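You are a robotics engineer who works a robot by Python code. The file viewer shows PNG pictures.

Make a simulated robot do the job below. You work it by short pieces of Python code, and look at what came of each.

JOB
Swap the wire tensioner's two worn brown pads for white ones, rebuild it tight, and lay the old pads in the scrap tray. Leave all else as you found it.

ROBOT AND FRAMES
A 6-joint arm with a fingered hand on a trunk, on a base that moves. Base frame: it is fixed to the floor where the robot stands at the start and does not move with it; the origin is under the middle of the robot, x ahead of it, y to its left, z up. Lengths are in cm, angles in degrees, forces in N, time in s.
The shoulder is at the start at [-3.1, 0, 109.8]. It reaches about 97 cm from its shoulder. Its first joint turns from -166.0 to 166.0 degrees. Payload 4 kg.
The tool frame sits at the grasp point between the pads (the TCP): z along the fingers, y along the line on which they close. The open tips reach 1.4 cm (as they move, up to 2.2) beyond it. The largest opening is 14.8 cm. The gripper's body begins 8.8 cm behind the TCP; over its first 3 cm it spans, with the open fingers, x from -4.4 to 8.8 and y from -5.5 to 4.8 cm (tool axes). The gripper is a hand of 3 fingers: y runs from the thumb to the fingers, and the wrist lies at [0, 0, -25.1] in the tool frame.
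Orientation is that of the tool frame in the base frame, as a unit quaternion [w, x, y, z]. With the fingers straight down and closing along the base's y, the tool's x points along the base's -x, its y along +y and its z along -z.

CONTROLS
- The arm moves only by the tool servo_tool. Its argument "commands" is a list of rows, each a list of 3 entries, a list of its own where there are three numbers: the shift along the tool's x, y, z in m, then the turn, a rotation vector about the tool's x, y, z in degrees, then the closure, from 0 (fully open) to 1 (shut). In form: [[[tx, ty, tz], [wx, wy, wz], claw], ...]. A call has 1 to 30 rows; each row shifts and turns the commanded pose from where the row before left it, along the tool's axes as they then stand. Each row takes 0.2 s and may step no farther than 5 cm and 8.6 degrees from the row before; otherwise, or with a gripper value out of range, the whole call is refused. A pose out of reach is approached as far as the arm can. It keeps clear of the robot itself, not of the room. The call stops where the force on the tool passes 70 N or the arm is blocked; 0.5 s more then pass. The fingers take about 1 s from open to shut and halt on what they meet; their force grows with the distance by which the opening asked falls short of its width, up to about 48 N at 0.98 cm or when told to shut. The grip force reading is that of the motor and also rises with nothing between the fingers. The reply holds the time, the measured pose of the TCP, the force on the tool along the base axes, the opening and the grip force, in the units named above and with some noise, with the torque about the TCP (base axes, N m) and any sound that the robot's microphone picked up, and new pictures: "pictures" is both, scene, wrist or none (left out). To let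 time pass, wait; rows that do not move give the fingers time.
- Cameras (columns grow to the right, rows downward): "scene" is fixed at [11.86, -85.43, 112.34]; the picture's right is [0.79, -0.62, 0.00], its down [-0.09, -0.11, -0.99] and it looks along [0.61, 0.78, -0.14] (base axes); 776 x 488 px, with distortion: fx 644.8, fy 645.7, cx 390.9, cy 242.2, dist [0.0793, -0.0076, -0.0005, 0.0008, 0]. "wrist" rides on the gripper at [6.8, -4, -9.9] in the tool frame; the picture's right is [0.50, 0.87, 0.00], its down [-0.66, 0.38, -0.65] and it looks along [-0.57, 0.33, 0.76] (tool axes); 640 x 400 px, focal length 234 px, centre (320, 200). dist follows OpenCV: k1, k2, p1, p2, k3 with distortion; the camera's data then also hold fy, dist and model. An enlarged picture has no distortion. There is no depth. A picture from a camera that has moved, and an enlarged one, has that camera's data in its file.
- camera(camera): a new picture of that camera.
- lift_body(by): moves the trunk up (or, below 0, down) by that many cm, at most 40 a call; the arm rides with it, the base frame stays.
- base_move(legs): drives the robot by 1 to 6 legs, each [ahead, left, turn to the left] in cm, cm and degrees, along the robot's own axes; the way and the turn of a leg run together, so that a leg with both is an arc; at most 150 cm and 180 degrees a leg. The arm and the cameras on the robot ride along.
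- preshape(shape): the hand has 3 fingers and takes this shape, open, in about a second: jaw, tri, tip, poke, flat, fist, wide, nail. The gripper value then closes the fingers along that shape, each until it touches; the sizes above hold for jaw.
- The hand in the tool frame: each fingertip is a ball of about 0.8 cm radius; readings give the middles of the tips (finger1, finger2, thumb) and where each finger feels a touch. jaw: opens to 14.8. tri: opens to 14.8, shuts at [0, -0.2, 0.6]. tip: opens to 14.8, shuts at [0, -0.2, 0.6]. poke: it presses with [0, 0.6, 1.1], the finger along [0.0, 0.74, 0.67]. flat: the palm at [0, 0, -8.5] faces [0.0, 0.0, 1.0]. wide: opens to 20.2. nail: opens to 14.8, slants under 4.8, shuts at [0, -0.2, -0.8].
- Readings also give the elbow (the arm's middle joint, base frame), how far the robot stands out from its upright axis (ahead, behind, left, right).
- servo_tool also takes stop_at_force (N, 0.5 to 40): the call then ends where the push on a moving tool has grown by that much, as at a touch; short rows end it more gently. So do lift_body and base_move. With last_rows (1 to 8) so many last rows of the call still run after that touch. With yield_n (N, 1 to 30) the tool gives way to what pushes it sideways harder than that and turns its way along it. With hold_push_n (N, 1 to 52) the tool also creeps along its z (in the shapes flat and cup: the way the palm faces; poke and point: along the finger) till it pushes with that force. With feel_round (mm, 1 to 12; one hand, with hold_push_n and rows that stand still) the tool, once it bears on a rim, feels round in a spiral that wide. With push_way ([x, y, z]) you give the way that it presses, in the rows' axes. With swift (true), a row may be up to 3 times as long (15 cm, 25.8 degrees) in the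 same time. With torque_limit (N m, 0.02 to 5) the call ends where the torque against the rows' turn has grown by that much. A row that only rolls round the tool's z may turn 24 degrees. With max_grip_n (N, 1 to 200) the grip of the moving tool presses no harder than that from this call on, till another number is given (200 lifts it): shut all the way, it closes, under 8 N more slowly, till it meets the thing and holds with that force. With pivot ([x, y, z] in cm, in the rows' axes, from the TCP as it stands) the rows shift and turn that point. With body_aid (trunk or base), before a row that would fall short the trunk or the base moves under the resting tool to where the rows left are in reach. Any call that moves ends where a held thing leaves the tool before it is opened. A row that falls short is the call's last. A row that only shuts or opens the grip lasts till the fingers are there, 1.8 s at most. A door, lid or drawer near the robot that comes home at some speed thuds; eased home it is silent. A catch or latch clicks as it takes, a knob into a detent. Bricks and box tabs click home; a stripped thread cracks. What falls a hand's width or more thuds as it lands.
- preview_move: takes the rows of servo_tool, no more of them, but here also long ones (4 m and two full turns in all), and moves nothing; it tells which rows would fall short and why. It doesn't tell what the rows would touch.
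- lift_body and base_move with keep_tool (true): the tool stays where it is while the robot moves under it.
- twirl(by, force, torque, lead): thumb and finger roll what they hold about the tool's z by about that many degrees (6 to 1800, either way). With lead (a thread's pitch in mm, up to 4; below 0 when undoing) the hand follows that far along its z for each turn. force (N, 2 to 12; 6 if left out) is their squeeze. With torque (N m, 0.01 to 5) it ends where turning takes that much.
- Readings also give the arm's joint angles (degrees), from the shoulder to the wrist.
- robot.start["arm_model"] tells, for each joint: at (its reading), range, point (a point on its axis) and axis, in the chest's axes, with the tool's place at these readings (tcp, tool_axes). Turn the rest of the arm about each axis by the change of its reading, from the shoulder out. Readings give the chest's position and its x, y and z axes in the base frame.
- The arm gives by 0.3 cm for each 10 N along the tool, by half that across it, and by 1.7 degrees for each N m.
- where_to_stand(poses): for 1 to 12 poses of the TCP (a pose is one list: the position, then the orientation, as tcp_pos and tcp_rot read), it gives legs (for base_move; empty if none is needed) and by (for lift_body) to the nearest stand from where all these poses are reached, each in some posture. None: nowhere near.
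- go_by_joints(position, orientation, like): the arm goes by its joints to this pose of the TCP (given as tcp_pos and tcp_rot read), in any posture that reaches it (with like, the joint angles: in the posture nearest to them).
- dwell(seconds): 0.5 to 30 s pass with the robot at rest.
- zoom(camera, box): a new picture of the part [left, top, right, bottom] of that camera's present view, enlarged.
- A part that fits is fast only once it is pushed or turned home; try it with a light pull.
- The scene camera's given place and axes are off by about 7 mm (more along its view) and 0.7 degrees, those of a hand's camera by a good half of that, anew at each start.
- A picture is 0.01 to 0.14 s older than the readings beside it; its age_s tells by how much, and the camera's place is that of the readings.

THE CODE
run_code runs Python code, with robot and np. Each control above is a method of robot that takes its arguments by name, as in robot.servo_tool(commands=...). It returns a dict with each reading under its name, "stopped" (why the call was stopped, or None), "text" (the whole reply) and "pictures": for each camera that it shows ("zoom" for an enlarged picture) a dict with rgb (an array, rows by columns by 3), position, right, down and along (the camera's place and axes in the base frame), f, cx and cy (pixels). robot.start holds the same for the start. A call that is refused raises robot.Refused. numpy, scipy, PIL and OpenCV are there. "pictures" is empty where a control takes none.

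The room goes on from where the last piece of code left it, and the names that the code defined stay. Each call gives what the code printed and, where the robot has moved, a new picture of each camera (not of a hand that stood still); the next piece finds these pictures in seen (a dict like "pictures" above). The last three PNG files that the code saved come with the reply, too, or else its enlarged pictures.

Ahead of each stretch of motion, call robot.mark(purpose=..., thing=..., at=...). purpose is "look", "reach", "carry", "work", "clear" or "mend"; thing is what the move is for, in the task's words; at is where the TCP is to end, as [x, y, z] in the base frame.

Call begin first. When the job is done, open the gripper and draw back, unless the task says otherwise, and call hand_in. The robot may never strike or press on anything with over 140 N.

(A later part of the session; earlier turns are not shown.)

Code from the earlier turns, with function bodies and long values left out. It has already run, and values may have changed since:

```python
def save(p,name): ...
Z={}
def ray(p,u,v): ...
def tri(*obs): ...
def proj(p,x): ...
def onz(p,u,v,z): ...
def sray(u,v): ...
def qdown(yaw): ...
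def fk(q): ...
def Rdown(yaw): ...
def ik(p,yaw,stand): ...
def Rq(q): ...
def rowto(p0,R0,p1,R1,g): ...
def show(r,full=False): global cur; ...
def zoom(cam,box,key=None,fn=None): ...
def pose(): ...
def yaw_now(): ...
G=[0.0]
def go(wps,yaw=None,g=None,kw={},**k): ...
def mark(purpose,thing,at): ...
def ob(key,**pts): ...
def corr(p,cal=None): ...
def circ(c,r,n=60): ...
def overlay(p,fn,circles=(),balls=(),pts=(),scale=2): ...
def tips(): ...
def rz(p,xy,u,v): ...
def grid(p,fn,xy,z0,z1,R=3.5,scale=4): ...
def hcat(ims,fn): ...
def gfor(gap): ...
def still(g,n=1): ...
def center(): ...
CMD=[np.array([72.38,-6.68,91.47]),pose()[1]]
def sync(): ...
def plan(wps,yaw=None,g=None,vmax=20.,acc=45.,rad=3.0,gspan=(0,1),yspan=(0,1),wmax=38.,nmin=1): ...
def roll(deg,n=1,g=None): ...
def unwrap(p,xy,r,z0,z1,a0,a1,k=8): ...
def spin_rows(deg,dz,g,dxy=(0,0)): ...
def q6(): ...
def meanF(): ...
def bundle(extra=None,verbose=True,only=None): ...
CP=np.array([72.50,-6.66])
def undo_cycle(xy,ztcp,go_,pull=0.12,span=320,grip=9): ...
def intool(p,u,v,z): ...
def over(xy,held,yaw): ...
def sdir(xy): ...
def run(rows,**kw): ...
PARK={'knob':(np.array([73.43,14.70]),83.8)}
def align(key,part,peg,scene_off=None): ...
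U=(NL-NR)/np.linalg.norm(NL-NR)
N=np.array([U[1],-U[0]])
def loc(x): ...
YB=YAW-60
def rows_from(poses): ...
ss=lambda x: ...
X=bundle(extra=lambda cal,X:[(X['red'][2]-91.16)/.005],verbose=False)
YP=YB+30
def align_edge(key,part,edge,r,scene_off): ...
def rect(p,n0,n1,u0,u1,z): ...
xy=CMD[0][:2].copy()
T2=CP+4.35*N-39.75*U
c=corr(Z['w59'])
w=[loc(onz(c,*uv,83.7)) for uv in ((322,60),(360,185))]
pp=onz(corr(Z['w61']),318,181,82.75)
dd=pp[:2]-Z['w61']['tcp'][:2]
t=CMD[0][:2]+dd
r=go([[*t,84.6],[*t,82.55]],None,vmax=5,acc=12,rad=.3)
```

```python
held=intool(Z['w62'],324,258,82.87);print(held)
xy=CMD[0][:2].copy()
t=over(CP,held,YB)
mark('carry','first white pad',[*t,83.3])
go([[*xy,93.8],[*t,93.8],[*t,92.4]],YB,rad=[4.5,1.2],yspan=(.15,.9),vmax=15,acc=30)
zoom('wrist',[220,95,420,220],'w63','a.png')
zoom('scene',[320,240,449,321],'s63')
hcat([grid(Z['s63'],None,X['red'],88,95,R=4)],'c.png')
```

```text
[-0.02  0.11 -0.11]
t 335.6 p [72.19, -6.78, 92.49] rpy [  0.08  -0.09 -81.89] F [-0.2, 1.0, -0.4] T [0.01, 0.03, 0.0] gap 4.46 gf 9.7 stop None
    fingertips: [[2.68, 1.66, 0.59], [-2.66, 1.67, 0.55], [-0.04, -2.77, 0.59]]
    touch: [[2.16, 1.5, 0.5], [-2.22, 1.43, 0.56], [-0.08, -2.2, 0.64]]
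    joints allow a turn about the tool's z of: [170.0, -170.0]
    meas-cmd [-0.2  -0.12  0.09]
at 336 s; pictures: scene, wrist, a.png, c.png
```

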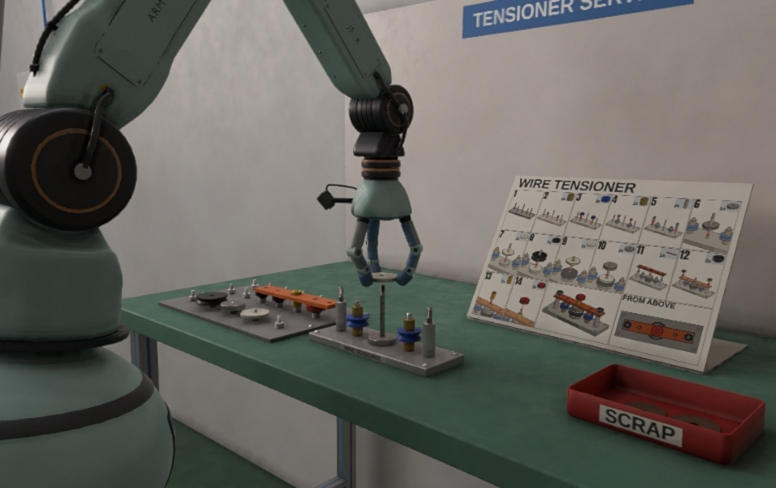

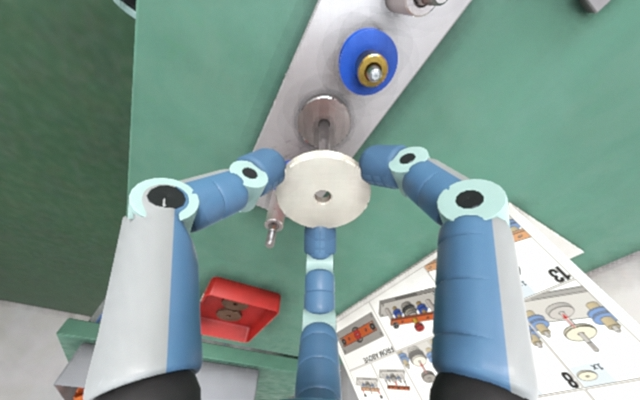

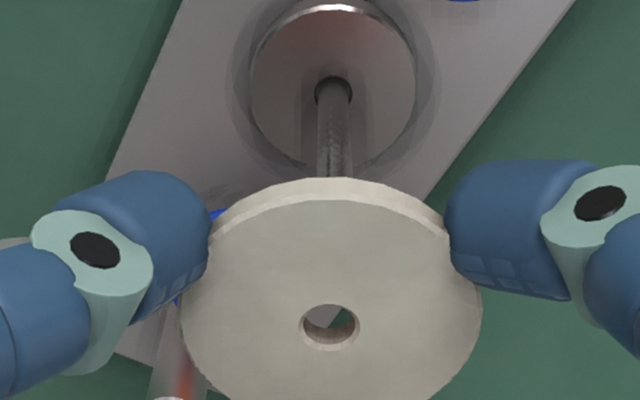

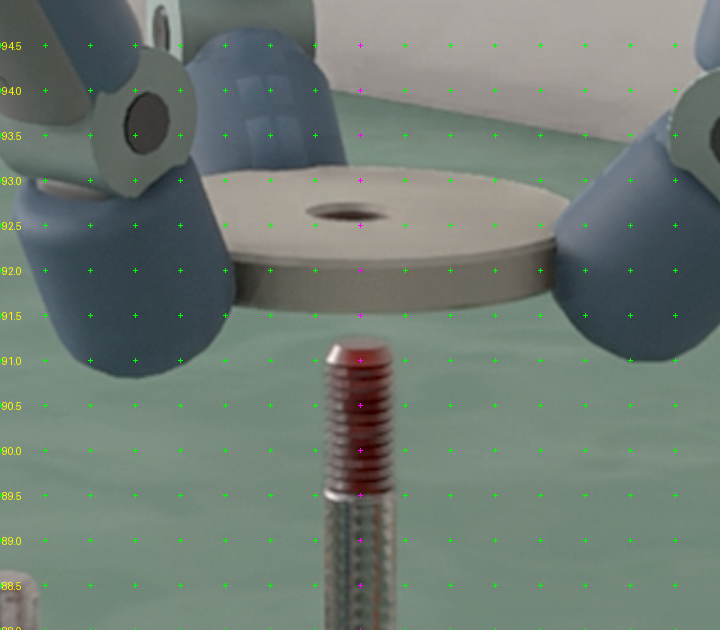

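```python
d=align('w63',(330,327,92.65),(333,95,82.75),-0.10)
t=CMD[0][:2]-d
r=go([[*t,91.9],[*t,82.8]],None,kw=dict(stop_at_force=3.5),vmax=4,rad=.3)
zoom('wrist',[200,100,440,250],'w64','a.png')
zoom('scene',[320,275,449,356],'s64')
hcat([grid(Z['s64'],None,X['red'],80.5,89,R=6)],'c.png')
```

```text
part [72.32 -6.58] peg [72.48 -6.57] offset [-0.17 -0.02] scene-right -0.12
fused [-0.15 -0.03]
t 336.9 p [72.4, -6.7, 91.26] rpy [  0.09   0.08 -81.89] F [-0.5, 0.2, 0.3] T [0.03, 0.02, -0.05] gap 4.47 gf 9.5 stop stopped in row 3: the force on the tool changed by as much as was asked; the commanded pose now lies on the row's line, as far along as the tool got
    fingertips: [[2.68, 1.66, 0.59], [-2.66, 1.67, 0.55], [0.02, -2.75, 0.51]]
    touch: [[2.18, 1.52, 0.6], [-2.18, 1.47, 0.61], [0.06, -2.23, 0.43]]
    joints allow a turn about the tool's z of: [170.0, -170.0]
    stopped in row 3: the force on the tool changed by as much as was asked; the commanded pose now lies on the row's line, as far along as the tool got
    meas-cmd [-0.14 -0.07  0.01]
at 337 s; pictures: scene, wrist, a.png, c.png
```

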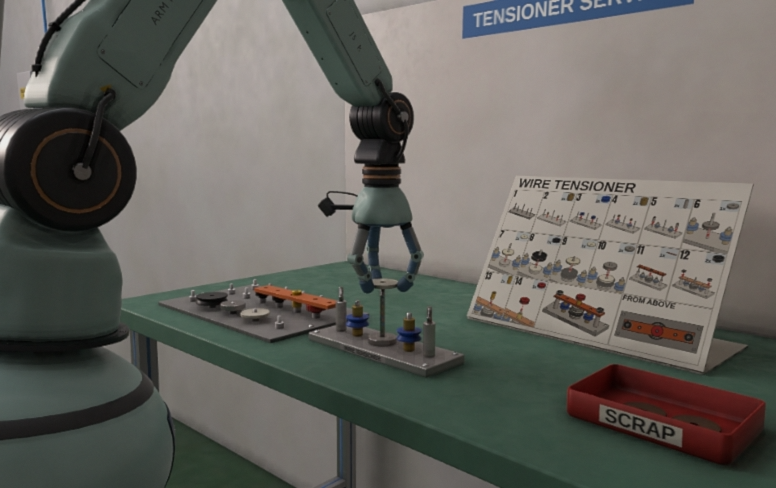

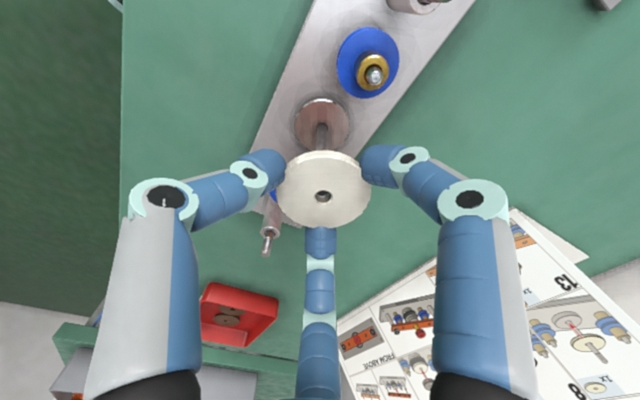

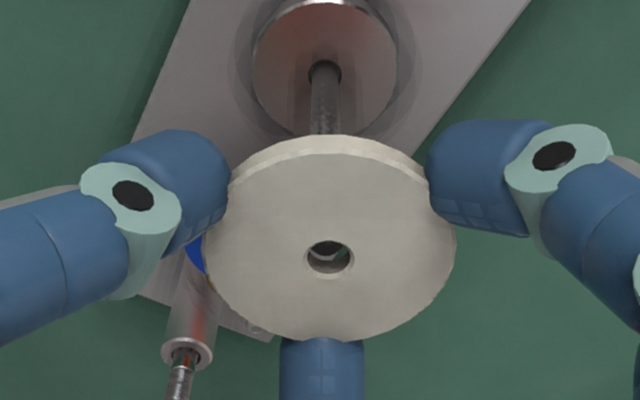

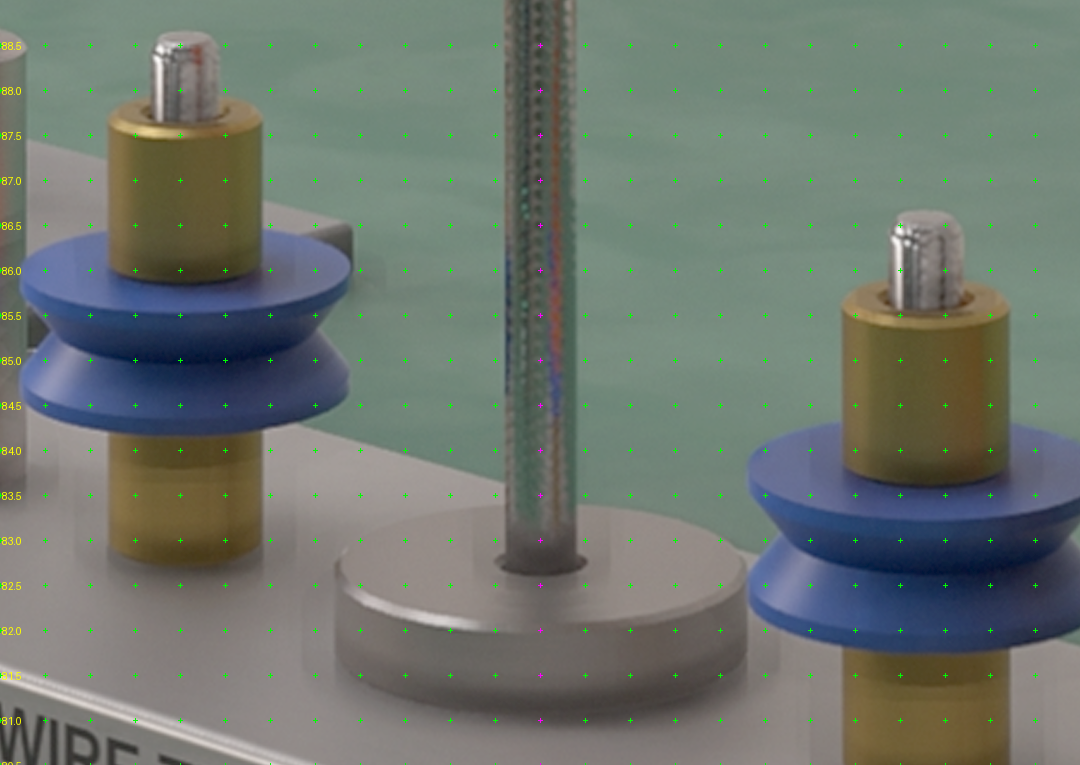

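```python
zoom('wrist',[296,180,350,214],'w65','a.png')
zoom('scene',[320,240,449,321],'s65')
hcat([grid(Z['s65'],None,X['red'],89,94,R=3.5)],'c.png')
print(cur['text'])
```

```text
time: 336.9
tcp_pos: [72.4, -6.7, 91.26]
tcp_rot: [0.0, 0.655, 0.755, 0.001]
contact_force: [-0.5, 0.2, 0.3]
torque: [0.03, 0.02, -0.05]
finger_gap: 4.47
grasp_force: 9.5
shape: jaw
fingertips: [[2.68, 1.66, 0.59], [-2.66, 1.67, 0.55], [0.02, -2.75, 0.51]]
touch: [[2.18, 1.52, 0.6], [-2.18, 1.47, 0.61], [0.06, -2.23, 0.43]]
joint angles: [-6.4, 19.6, 0.0, 112.6, -1.6, 38.9, -0.2]
elbow: [48.0, -10.17, 140.84]
joints allow a turn about the tool's z of: [170.0, -170.0]
trunk travel left (down, up): [-25.0, 6.7]
robot x, y, heading: [29.92, -11.73, 0.4]
stands out: [47.7, 29.3, 34.7, 26.0]
chest position: [23.87, -11.94, 110.27]
chest axes: [[0.988, 0.0059, -0.1542], [-0.006, 1.0, 0.0], [0.1542, 0.0009, 0.988]]
stopped in row 3: the force on the tool changed by as much as was asked; the commanded pose now lies on the row's line, as far along as the tool got
at 337 s; pictures: a.png, c.png
```

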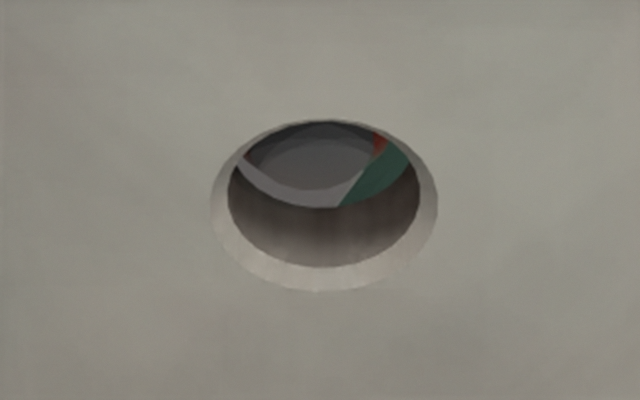

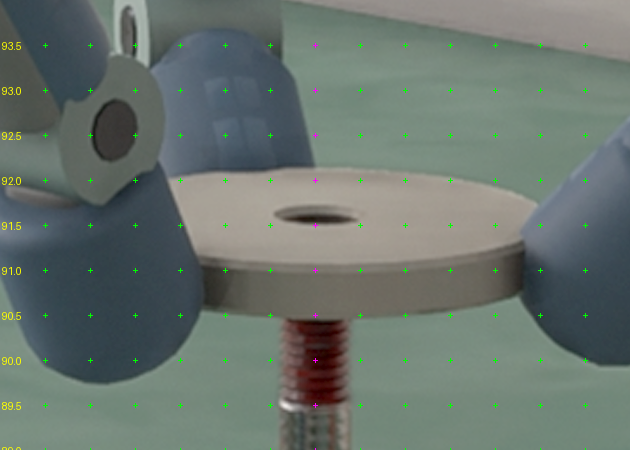

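```python
t=CMD[0][:2]+[-0.08,0.0];z=CMD[0][2]
r=go([[*t,z-0.05],[*t,z-1.0]],None,kw=dict(stop_at_force=5),vmax=0.8,acc=4,rad=.05)
zoom('wrist',[296,180,350,214],'w66','a.png')
zoom('scene',[320,240,449,321],'s66')
hcat([grid(Z['s66'],None,X['red'],89,94,R=3.5)],'c.png')
```

```text
t 338.9 p [72.43, -6.63, 90.49] rpy [  0.09   0.08 -81.89] F [-0.1, 0.4, -0.2] T [-0.01, 0.01, -0.01] gap 4.5 gf 10.4 stop None
    fingertips: [[2.66, 1.67, 0.58], [-2.76, 1.69, 0.57], [0.02, -2.75, 0.51]]
    touch: [[2.22, 1.43, 0.62], [-2.24, 1.44, 0.61], [-0.04, -2.21, 0.51]]
    joints allow a turn about the tool's z of: [170.0, -170.0]
    meas-cmd [-0.03 -0.    0.24]
at 339 s; pictures: scene, wrist, a.png, c.png
```

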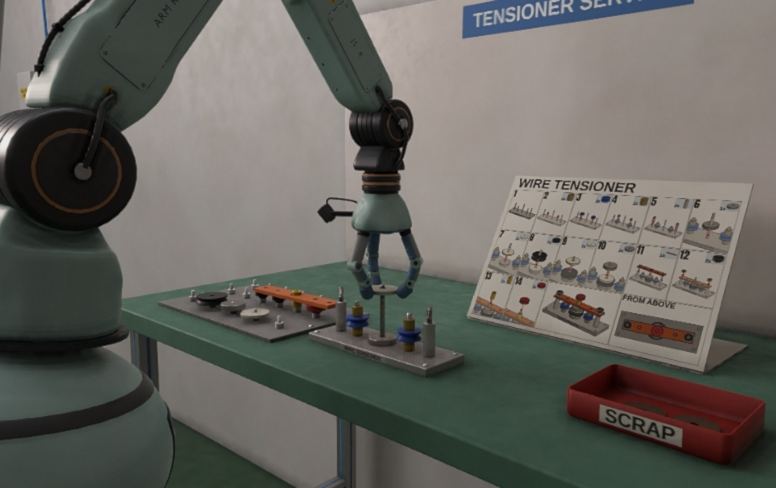

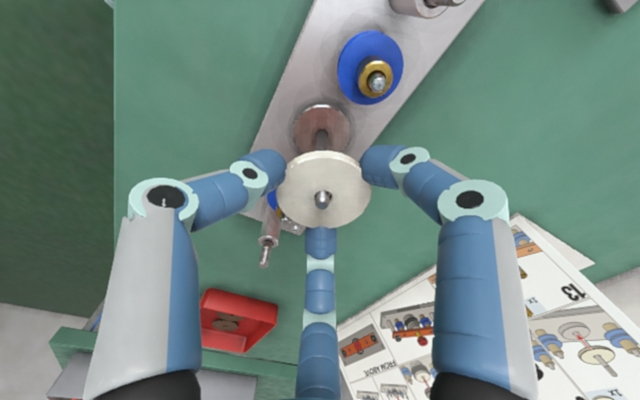

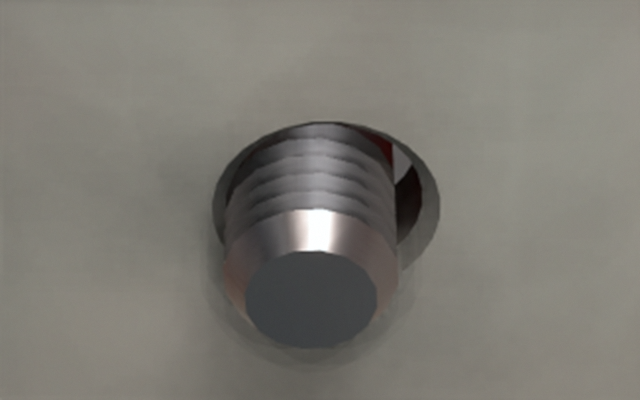

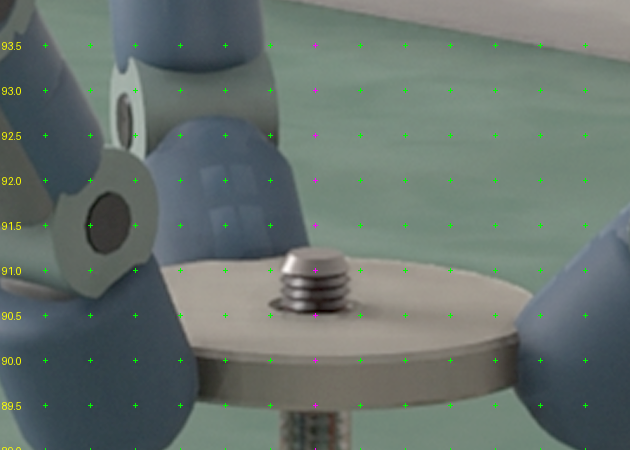

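```python
def down_rows(xy,segs,g=None):
    """segs: list of (z, speed in cm/s); the sideways correction is made in the first rows"""
    g=G[0] if g is None else g
    yw=(CMD[1]*Rdown(0).inv()).as_euler('xyz',degrees=True)[2]
    zs=[];z=CMD[0][2]
    for z1,v in segs:
        n=max(1,int(np.ceil(abs(z1-z)/(v*.2))));zs+=list(np.linspace(z,z1,n+1)[1:]);z=z1
    p0=CMD[0][:2]
    return rows_from([([*(p0+(np.array(xy)-p0)*min(1,(i+1)/2)),z],yw,g) for i,z in enumerate(zs)])
t=CMD[0][:2]+[-0.02,-0.02]
r=run(down_rows(t,[(83.5,2.5),(82.75,0.8)]),stop_at_force=4)
zoom('wrist',[200,100,440,250],'w67','a.png')
zoom('scene',[320,275,449,356],'s67')
hcat([grid(Z['s67'],None,X['red'],80.5,89,R=6)],'c.png')
```

```text
t 343.5 p [72.51, -6.61, 83.29] rpy [  0.09   0.08 -81.89] F [-1.0, 0.8, 0.9] T [-0.03, -0.02, -0.01] gap 4.5 gf 10.1 stop stopped in row 19: the force on the tool changed by as much as was asked; the commanded pose now lies on the row's line, as far along as the tool got
    fingertips: [[2.66, 1.67, 0.58], [-2.55, 1.68, 0.61], [0.02, -2.75, 0.51]]
    touch: [[2.18, 1.47, 0.68], [-2.19, 1.49, 0.62], [-0.01, -2.24, 0.58]]
    joints allow a turn about the tool's z of: [170.0, -170.0]
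    stopped in row 19: the force on the tool changed by as much as was asked; the commanded pose now lies on the row's line, as far along as the tool got
    meas-cmd [0.07 0.04 0.  ]
at 343 s; pictures: scene, wrist, a.png, c.png
```

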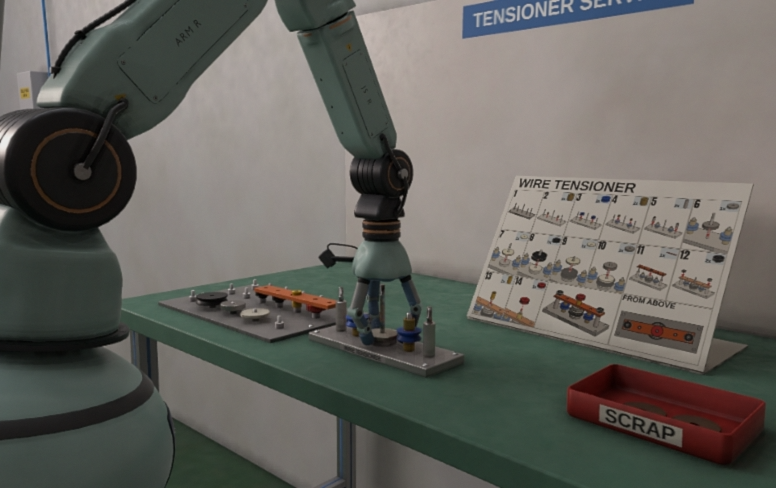

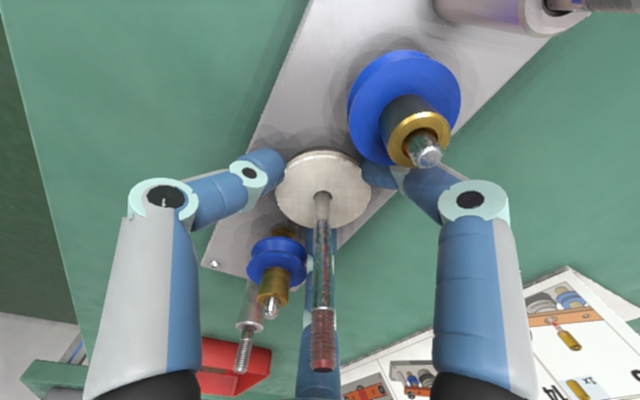

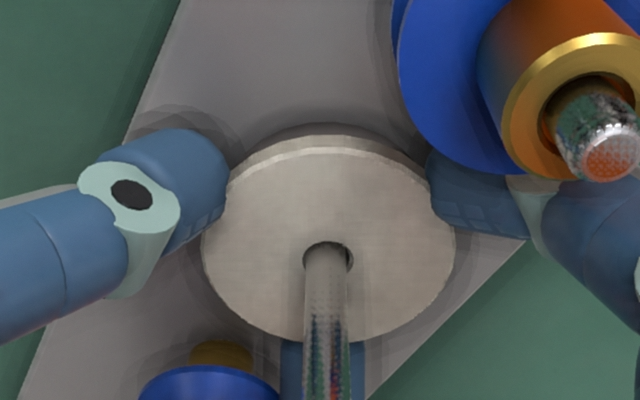

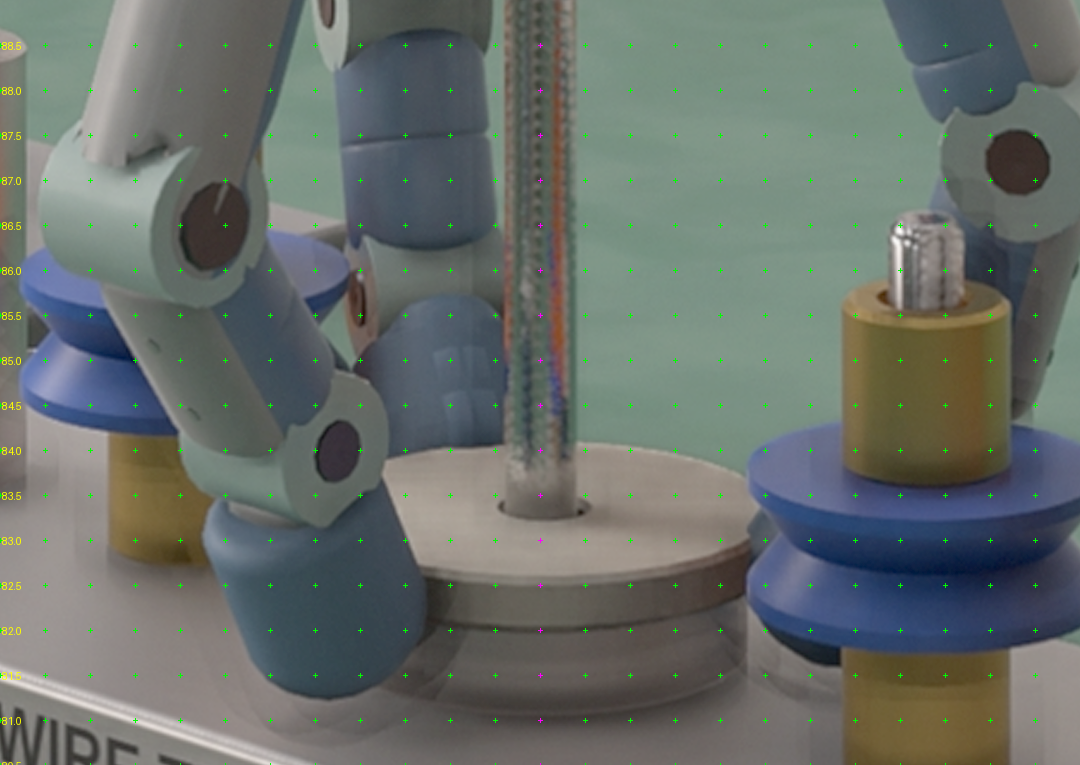

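```python
mark('clear','first white pad',[*CP,93])
run(still(gfor(5.8)))
t=CMD[0][:2]+0.17*N
Wp=PARK['wheel'][0]
mark('reach','black wheel',[*Wp,83.1])
go([[*t,83.8],[*t,94.2],[*Wp,93.2],[*Wp,85.8]],YP,gfor(6.9),rad=[.3,1.6,5],gspan=(.3,.7),yspan=(.25,.9),acc=35)
zoom('wrist',[200,100,440,250],'w68','a.png')
zoom('scene',[320,280,449,361],'s68','b.png')
```

```text
t 344.6 p [72.52, -6.61, 83.25] rpy [  0.09   0.08 -81.89] F [-0.1, -0.6, -0.4] T [0.01, -0.01, 0.0] gap 5.91 gf 0.1 stop None
    mean force: [-0.2, -0.23, 0.45]
    fingertips: [[3.25, 1.89, 0.55], [-3.25, 1.95, 0.65], [0.11, -3.73, 0.51]]
    joints allow a turn about the tool's z of: [170.0, -170.0]
    meas-cmd [ 0.08  0.04 -0.04]
t 348.7 p [61.76, 34.07, 85.58] rpy [  0.05  -0.1  -52.05] F [-0.1, 0.2, 0.6] T [0.02, 0.02, 0.0] gap 6.96 gf 0.0 stop None
    fingertips: [[3.61, 2.09, 0.64], [-3.69, 2.15, 0.65], [-0.03, -4.3, 0.53]]
    joints allow a turn about the tool's z of: [150.0, -190.0]
    meas-cmd [ 0.24  0.12 -0.22]
at 349 s; pictures: scene, wrist, a.png, b.png
```

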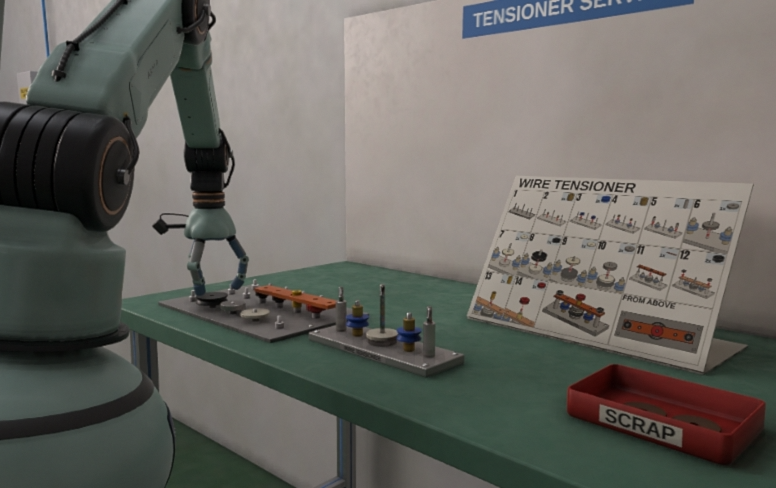

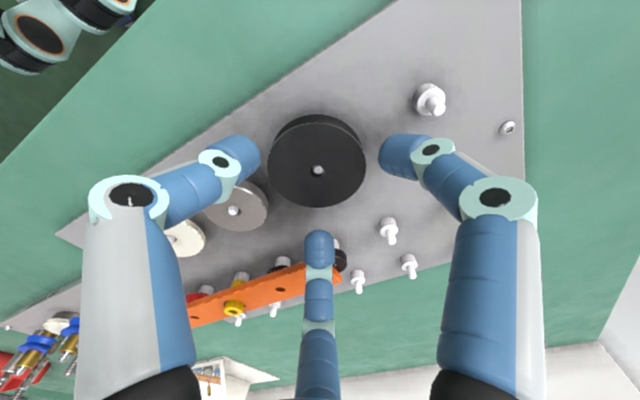

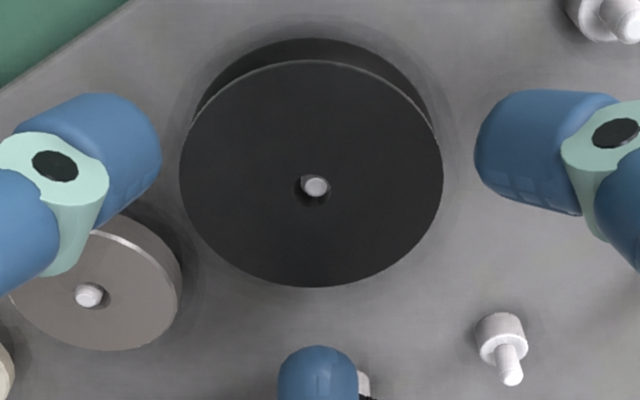

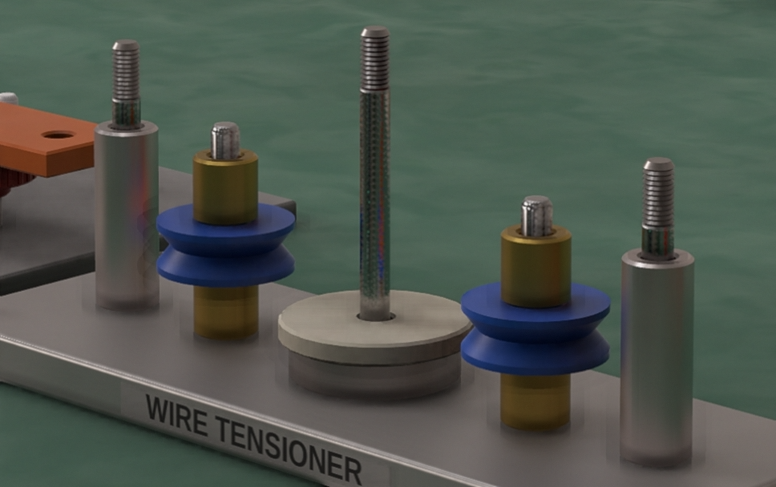

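```python
pp=onz(corr(Z['w68']),312,190,83.53);dd=pp[:2]-Z['w68']['tcp'][:2];print(pp,dd)
t=CMD[0][:2]+dd+0.12*np.array([.79,.62])
r=go([[*t,85.2],[*t,83.2]],None,vmax=5,acc=12,rad=.3)
run(still(1.0)+still(1.0),max_grip_n=12)
cc,rr=center();print(cc,rr)
zoom('wrist',[220,115,420,240],'w69','b.png')
if 3.3<rr<3.7 and cur['grasp_force']>6:
    held=Rq(cur['tcp_rot']).inv().apply(cc-pose()[0]);print(held)
    xy=CMD[0][:2].copy()
    t=over(CP,held*0.7,YB)
    mark('carry','black wheel',[*t,84.4])
    go([[*xy,94.2],[*t,94.4],[*t,93.0]],YB,rad=[5,1.2],yspan=(.15,.9),vmax=18,acc=30)
    zoom('wrist',[220,95,420,220],'w70','a.png')
    zoom('scene',[320,235,449,316],'s70')
    hcat([grid(Z['s70'],None,X['red'],88,95,R=4)],'c.png')
```

```text
[61.57 33.94 83.53] [-0.19 -0.13]
t 350.0 p [61.43, 33.92, 83.26] rpy [  0.05  -0.1  -52.05] F [0.2, -0.2, -0.1] T [0.03, -0.01, -0.01] gap 6.96 gf 0.1 stop None
    fingertips: [[3.61, 2.09, 0.64], [-3.69, 2.15, 0.65], [-0.03, -4.3, 0.53]]
    joints allow a turn about the tool's z of: [150.0, -190.0]
    meas-cmd [0.01 0.03 0.06]
t 351.5 p [61.45, 33.93, 83.27] rpy [  0.05  -0.1  -52.05] F [0.7, -0.6, 0.5] T [0.01, -0.01, 0.0] gap 5.35 gf 12.1 stop None
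    mean force: [-0.06, -0.11, 0.21]
    fingertips: [[3.04, 1.67, 0.48], [-3.08, 1.64, 0.65], [-0.03, -3.27, 0.48]]
    touch: [[2.51, 1.47, 0.51], [-2.47, 1.42, 0.65], [0.1, -2.69, 0.57]]
    joints allow a turn about the tool's z of: [150.0, -190.0]
    meas-cmd [0.03 0.04 0.07]
[61.57 34.01 82.73] 3.4132748968136224
[-0.01  0.14  0.54]
t 355.6 p [72.33, -6.92, 92.83] rpy [  0.16  -0.01 -81.65] F [-1.1, 1.1, -0.2] T [0.03, -0.03, 0.03] gap 5.13 gf 12.0 stop None
    fingertips: [[3.11, 1.77, 0.63], [-3.13, 1.84, 0.57], [0.0, -2.86, 0.53]]
    touch: [[2.7, 1.52, 0.57], [-2.6, 1.67, 0.65], [-0.02, -2.4, 0.46]]
    joints allow a turn about the tool's z of: [170.0, -170.0]
    meas-cmd [-0.07 -0.25 -0.17]
at 356 s; pictures: scene, wrist, b.png, a.png, c.png
```

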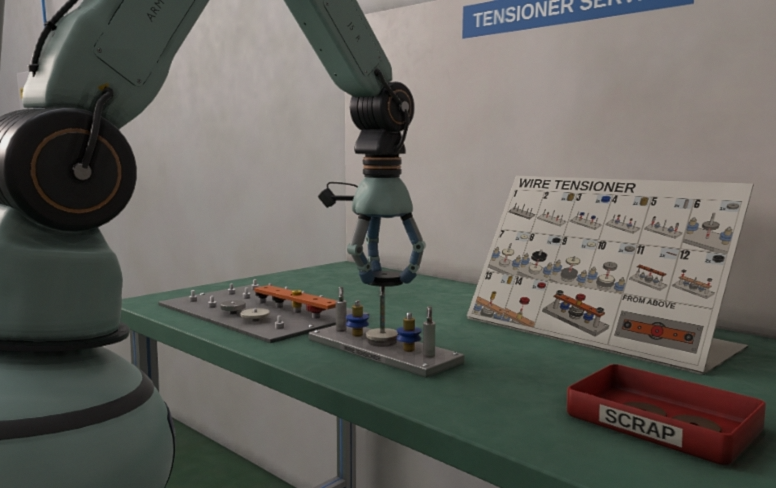

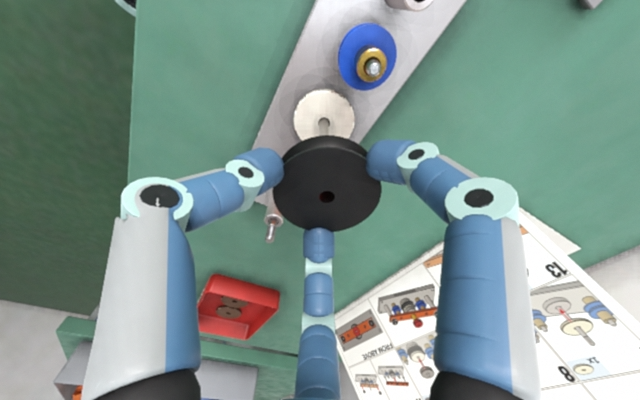

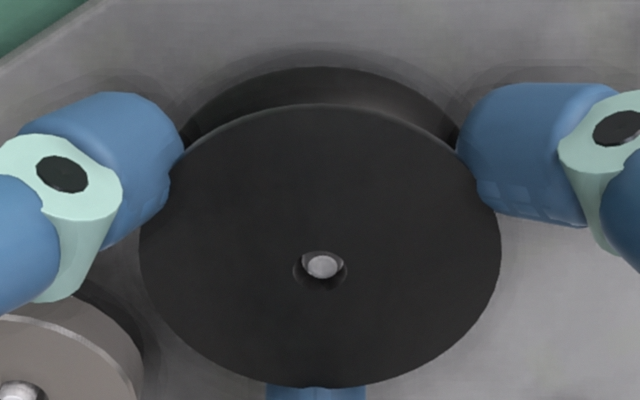

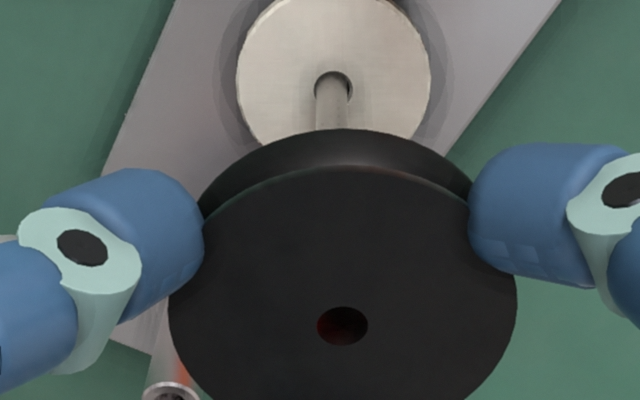

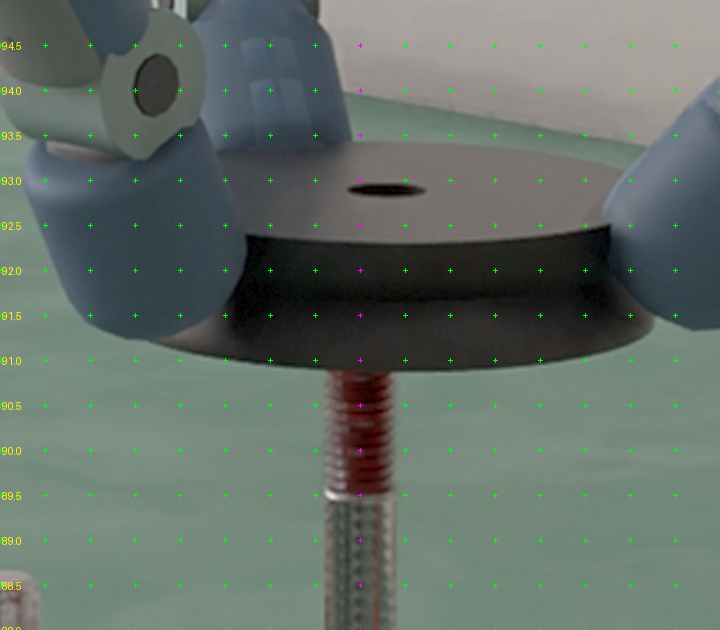

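```python
d=align('w70',(342,326,92.9),(333,91,83.33),0.30)
t=CMD[0][:2]-d;z=CMD[0][2]
r=run(down_rows(t,[(z-0.1,0.2),(z-1.5,0.8)]),stop_at_force=4,max_grip_n=9)
zoom('wrist',[296,180,356,218],'w71','a.png')
zoom('scene',[320,240,449,321],'s71')
hcat([grid(Z['s71'],None,X['red'],89,94,R=3.5)],'c.png')
```

```text
part [72.87 -6.83] peg [72.71 -6.68] offset [ 0.16 -0.15] scene-right 0.21
fused [ 0.21 -0.21]
t 357.7 p [72.1, -6.49, 92.52] rpy [  0.16  -0.01 -81.65] F [-0.1, -0.2, -0.2] T [0.0, 0.03, 0.03] gap 5.27 gf 9.1 stop stopped in row 8: the force on the tool changed by as much as was asked; the commanded pose now lies on the row's line, as far along as the tool got
    fingertips: [[3.11, 1.77, 0.63], [-3.13, 1.84, 0.57], [-0.04, -2.94, 0.55]]
    touch: [[2.62, 1.55, 0.54], [-2.56, 1.55, 0.61], [-0.02, -2.41, 0.49]]
    joints allow a turn about the tool's z of: [170.0, -170.0]
    stopped in row 8: the force on the tool changed by as much as was asked; the commanded pose now lies on the row's line, as far along as the tool got
    meas-cmd [-0.09 -0.03  0.  ]
at 358 s; pictures: scene, wrist, a.png, c.png
```

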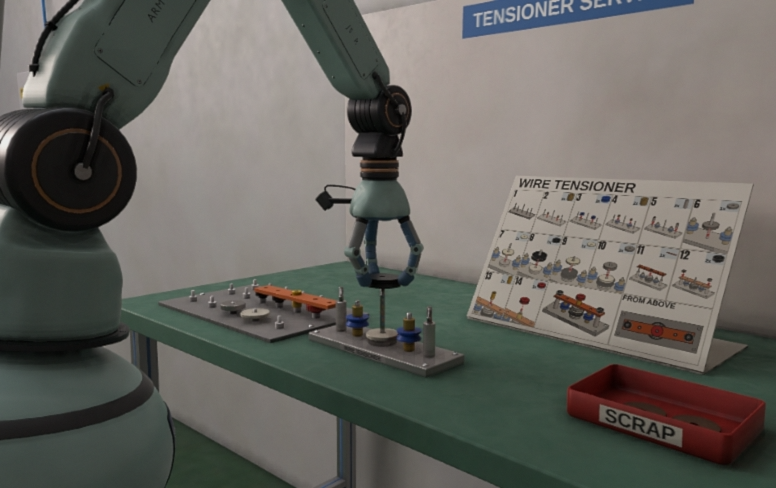

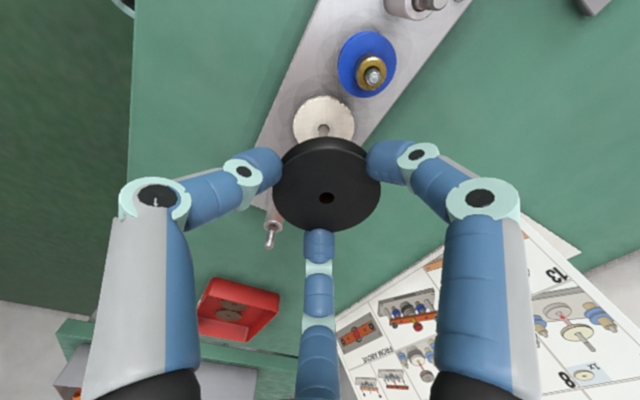

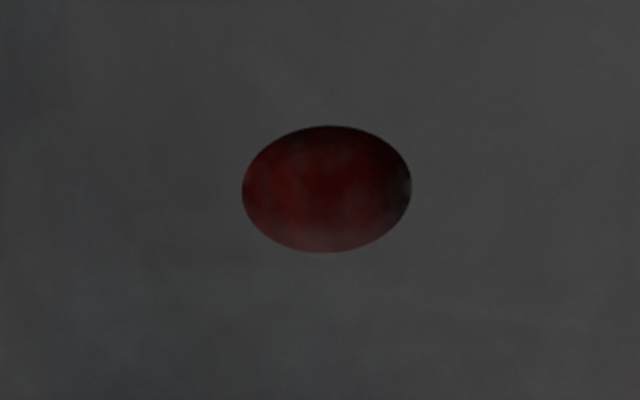

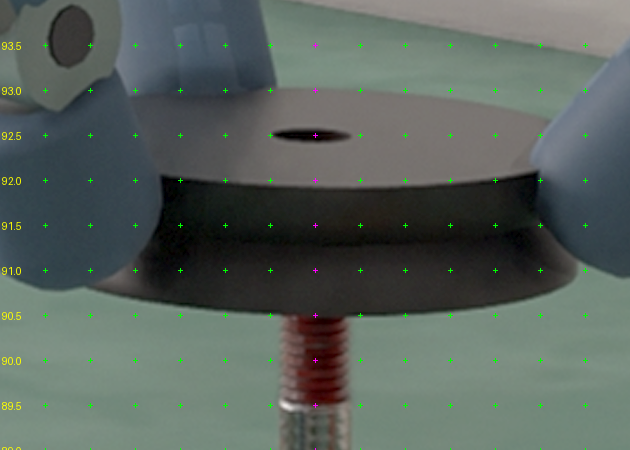

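```python
zoom('wrist',[240,100,410,206],'w72','a.png')
p=zoom('wrist',[270,110,380,179],'w72b')
p=zoom('scene',[355,262,410,297],'s72')
c=corr(Z['w72'])
hh=onz(corr(Z['w71']),327,189,92.5);print(hh)
overlay(Z['w72'],'a.png',circles=[(hh,3.0),(hh-[0,0,1.4],3.0),(hh,.43),((hh[0],hh[1],83.33),2.6),((hh[0],hh[1],83.33),.43)])
```

```text
[72.54 -6.45 92.5 ]
at 358 s; pictures: a.png
```

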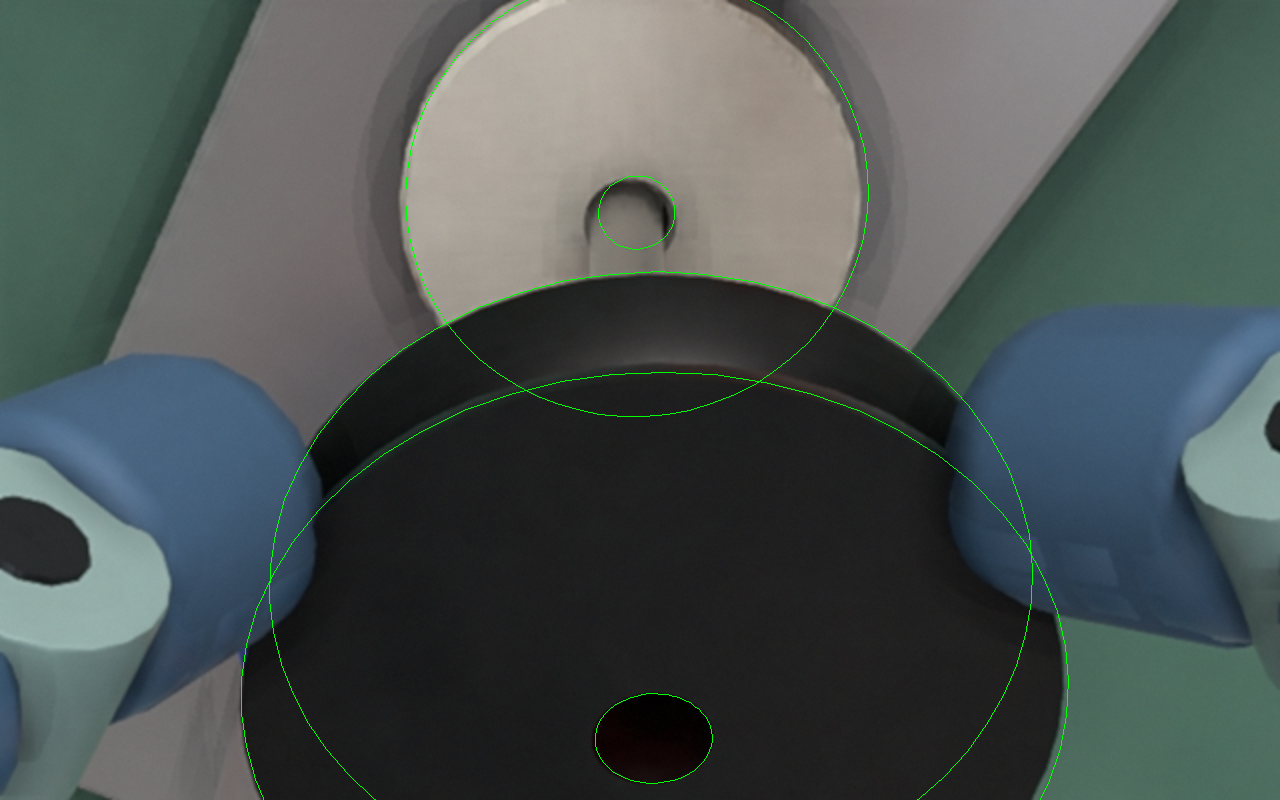

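```python
t=CMD[0][:2]+[0.0,-0.14];z=CMD[0][2]
r=run(down_rows(t,[(z+0.03,0.1),(z+0.031,0.1),(z-1.5,0.8)]),stop_at_force=5)
zoom('wrist',[240,100,410,206],'w73','a.png')
zoom('scene',[320,240,449,321],'s73')
hcat([grid(Z['s73'],None,X['red'],88,94,R=3.5)],'c.png')
```

```text
t 360.8 p [72.17, -6.56, 91.15] rpy [  0.32  -0.02 -81.65] F [0.2, -0.6, -0.8] T [-0.01, -0.01, -0.01] gap 5.28 gf 9.2 stop None
    fingertips: [[3.11, 1.77, 0.63], [-3.13, 1.84, 0.57], [-0.05, -3.0, 0.52]]
    touch: [[2.65, 1.64, 0.62], [-2.61, 1.57, 0.55], [0.0, -2.42, 0.58]]
    joints allow a turn about the tool's z of: [170.0, -170.0]
    meas-cmd [-0.02  0.04  0.13]
at 361 s; pictures: scene, wrist, a.png, c.png
```

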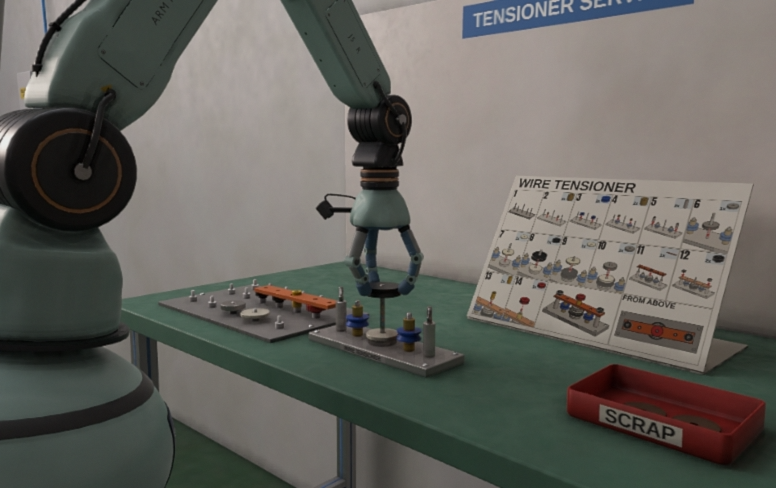

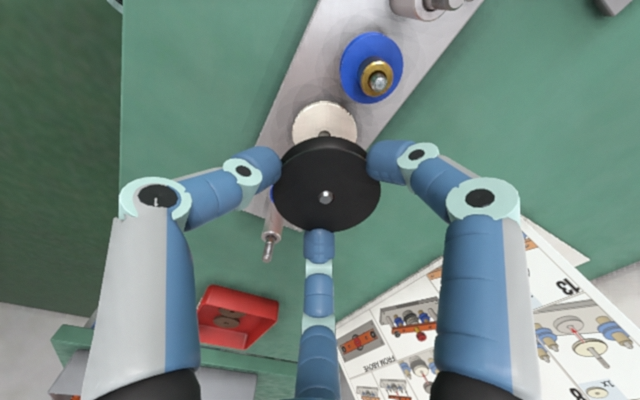

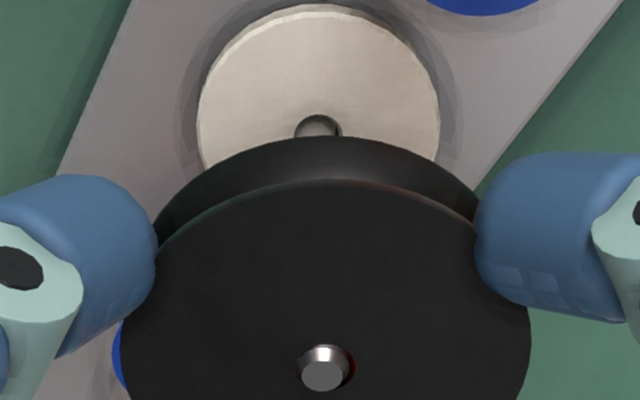

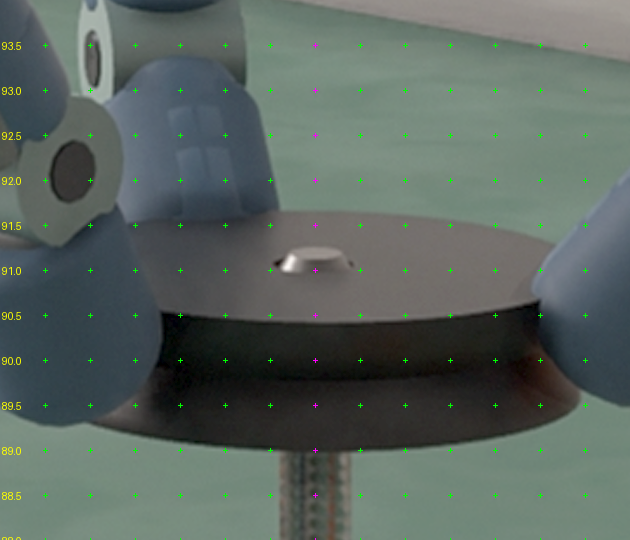

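```python
t=CMD[0][:2].copy()
r=run(down_rows(t,[(85.3,2.5),(84.5,0.8)]),stop_at_force=4)
zoom('wrist',[200,100,440,250],'w74','a.png')
zoom('scene',[320,275,449,356],'s74')
hcat([grid(Z['s74'],None,X['red'],80.5,89,R=6)],'c.png')
```

```text
t 364.8 p [72.19, -6.74, 84.82] rpy [  0.32  -0.02 -81.65] F [0.0, 0.4, 1.4] T [0.02, -0.03, -0.01] gap 5.27 gf 9.3 stop stopped in row 17: the force on the tool changed by as much as was asked; the commanded pose now lies on the row's line, as far along as the tool got
    fingertips: [[3.11, 1.8, 0.49], [-3.13, 1.84, 0.57], [-0.05, -3.0, 0.52]]
    touch: [[2.64, 1.54, 0.43], [-2.59, 1.55, 0.58], [0.0, -2.39, 0.48]]
    joints allow a turn about the tool's z of: [170.0, -170.0]
    stopped in row 17: the force on the tool changed by as much as was asked; the commanded pose now lies on the row's line, as far along as the tool got
    meas-cmd [-0.   -0.14  0.  ]
at 365 s; pictures: scene, wrist, a.png, c.png
```

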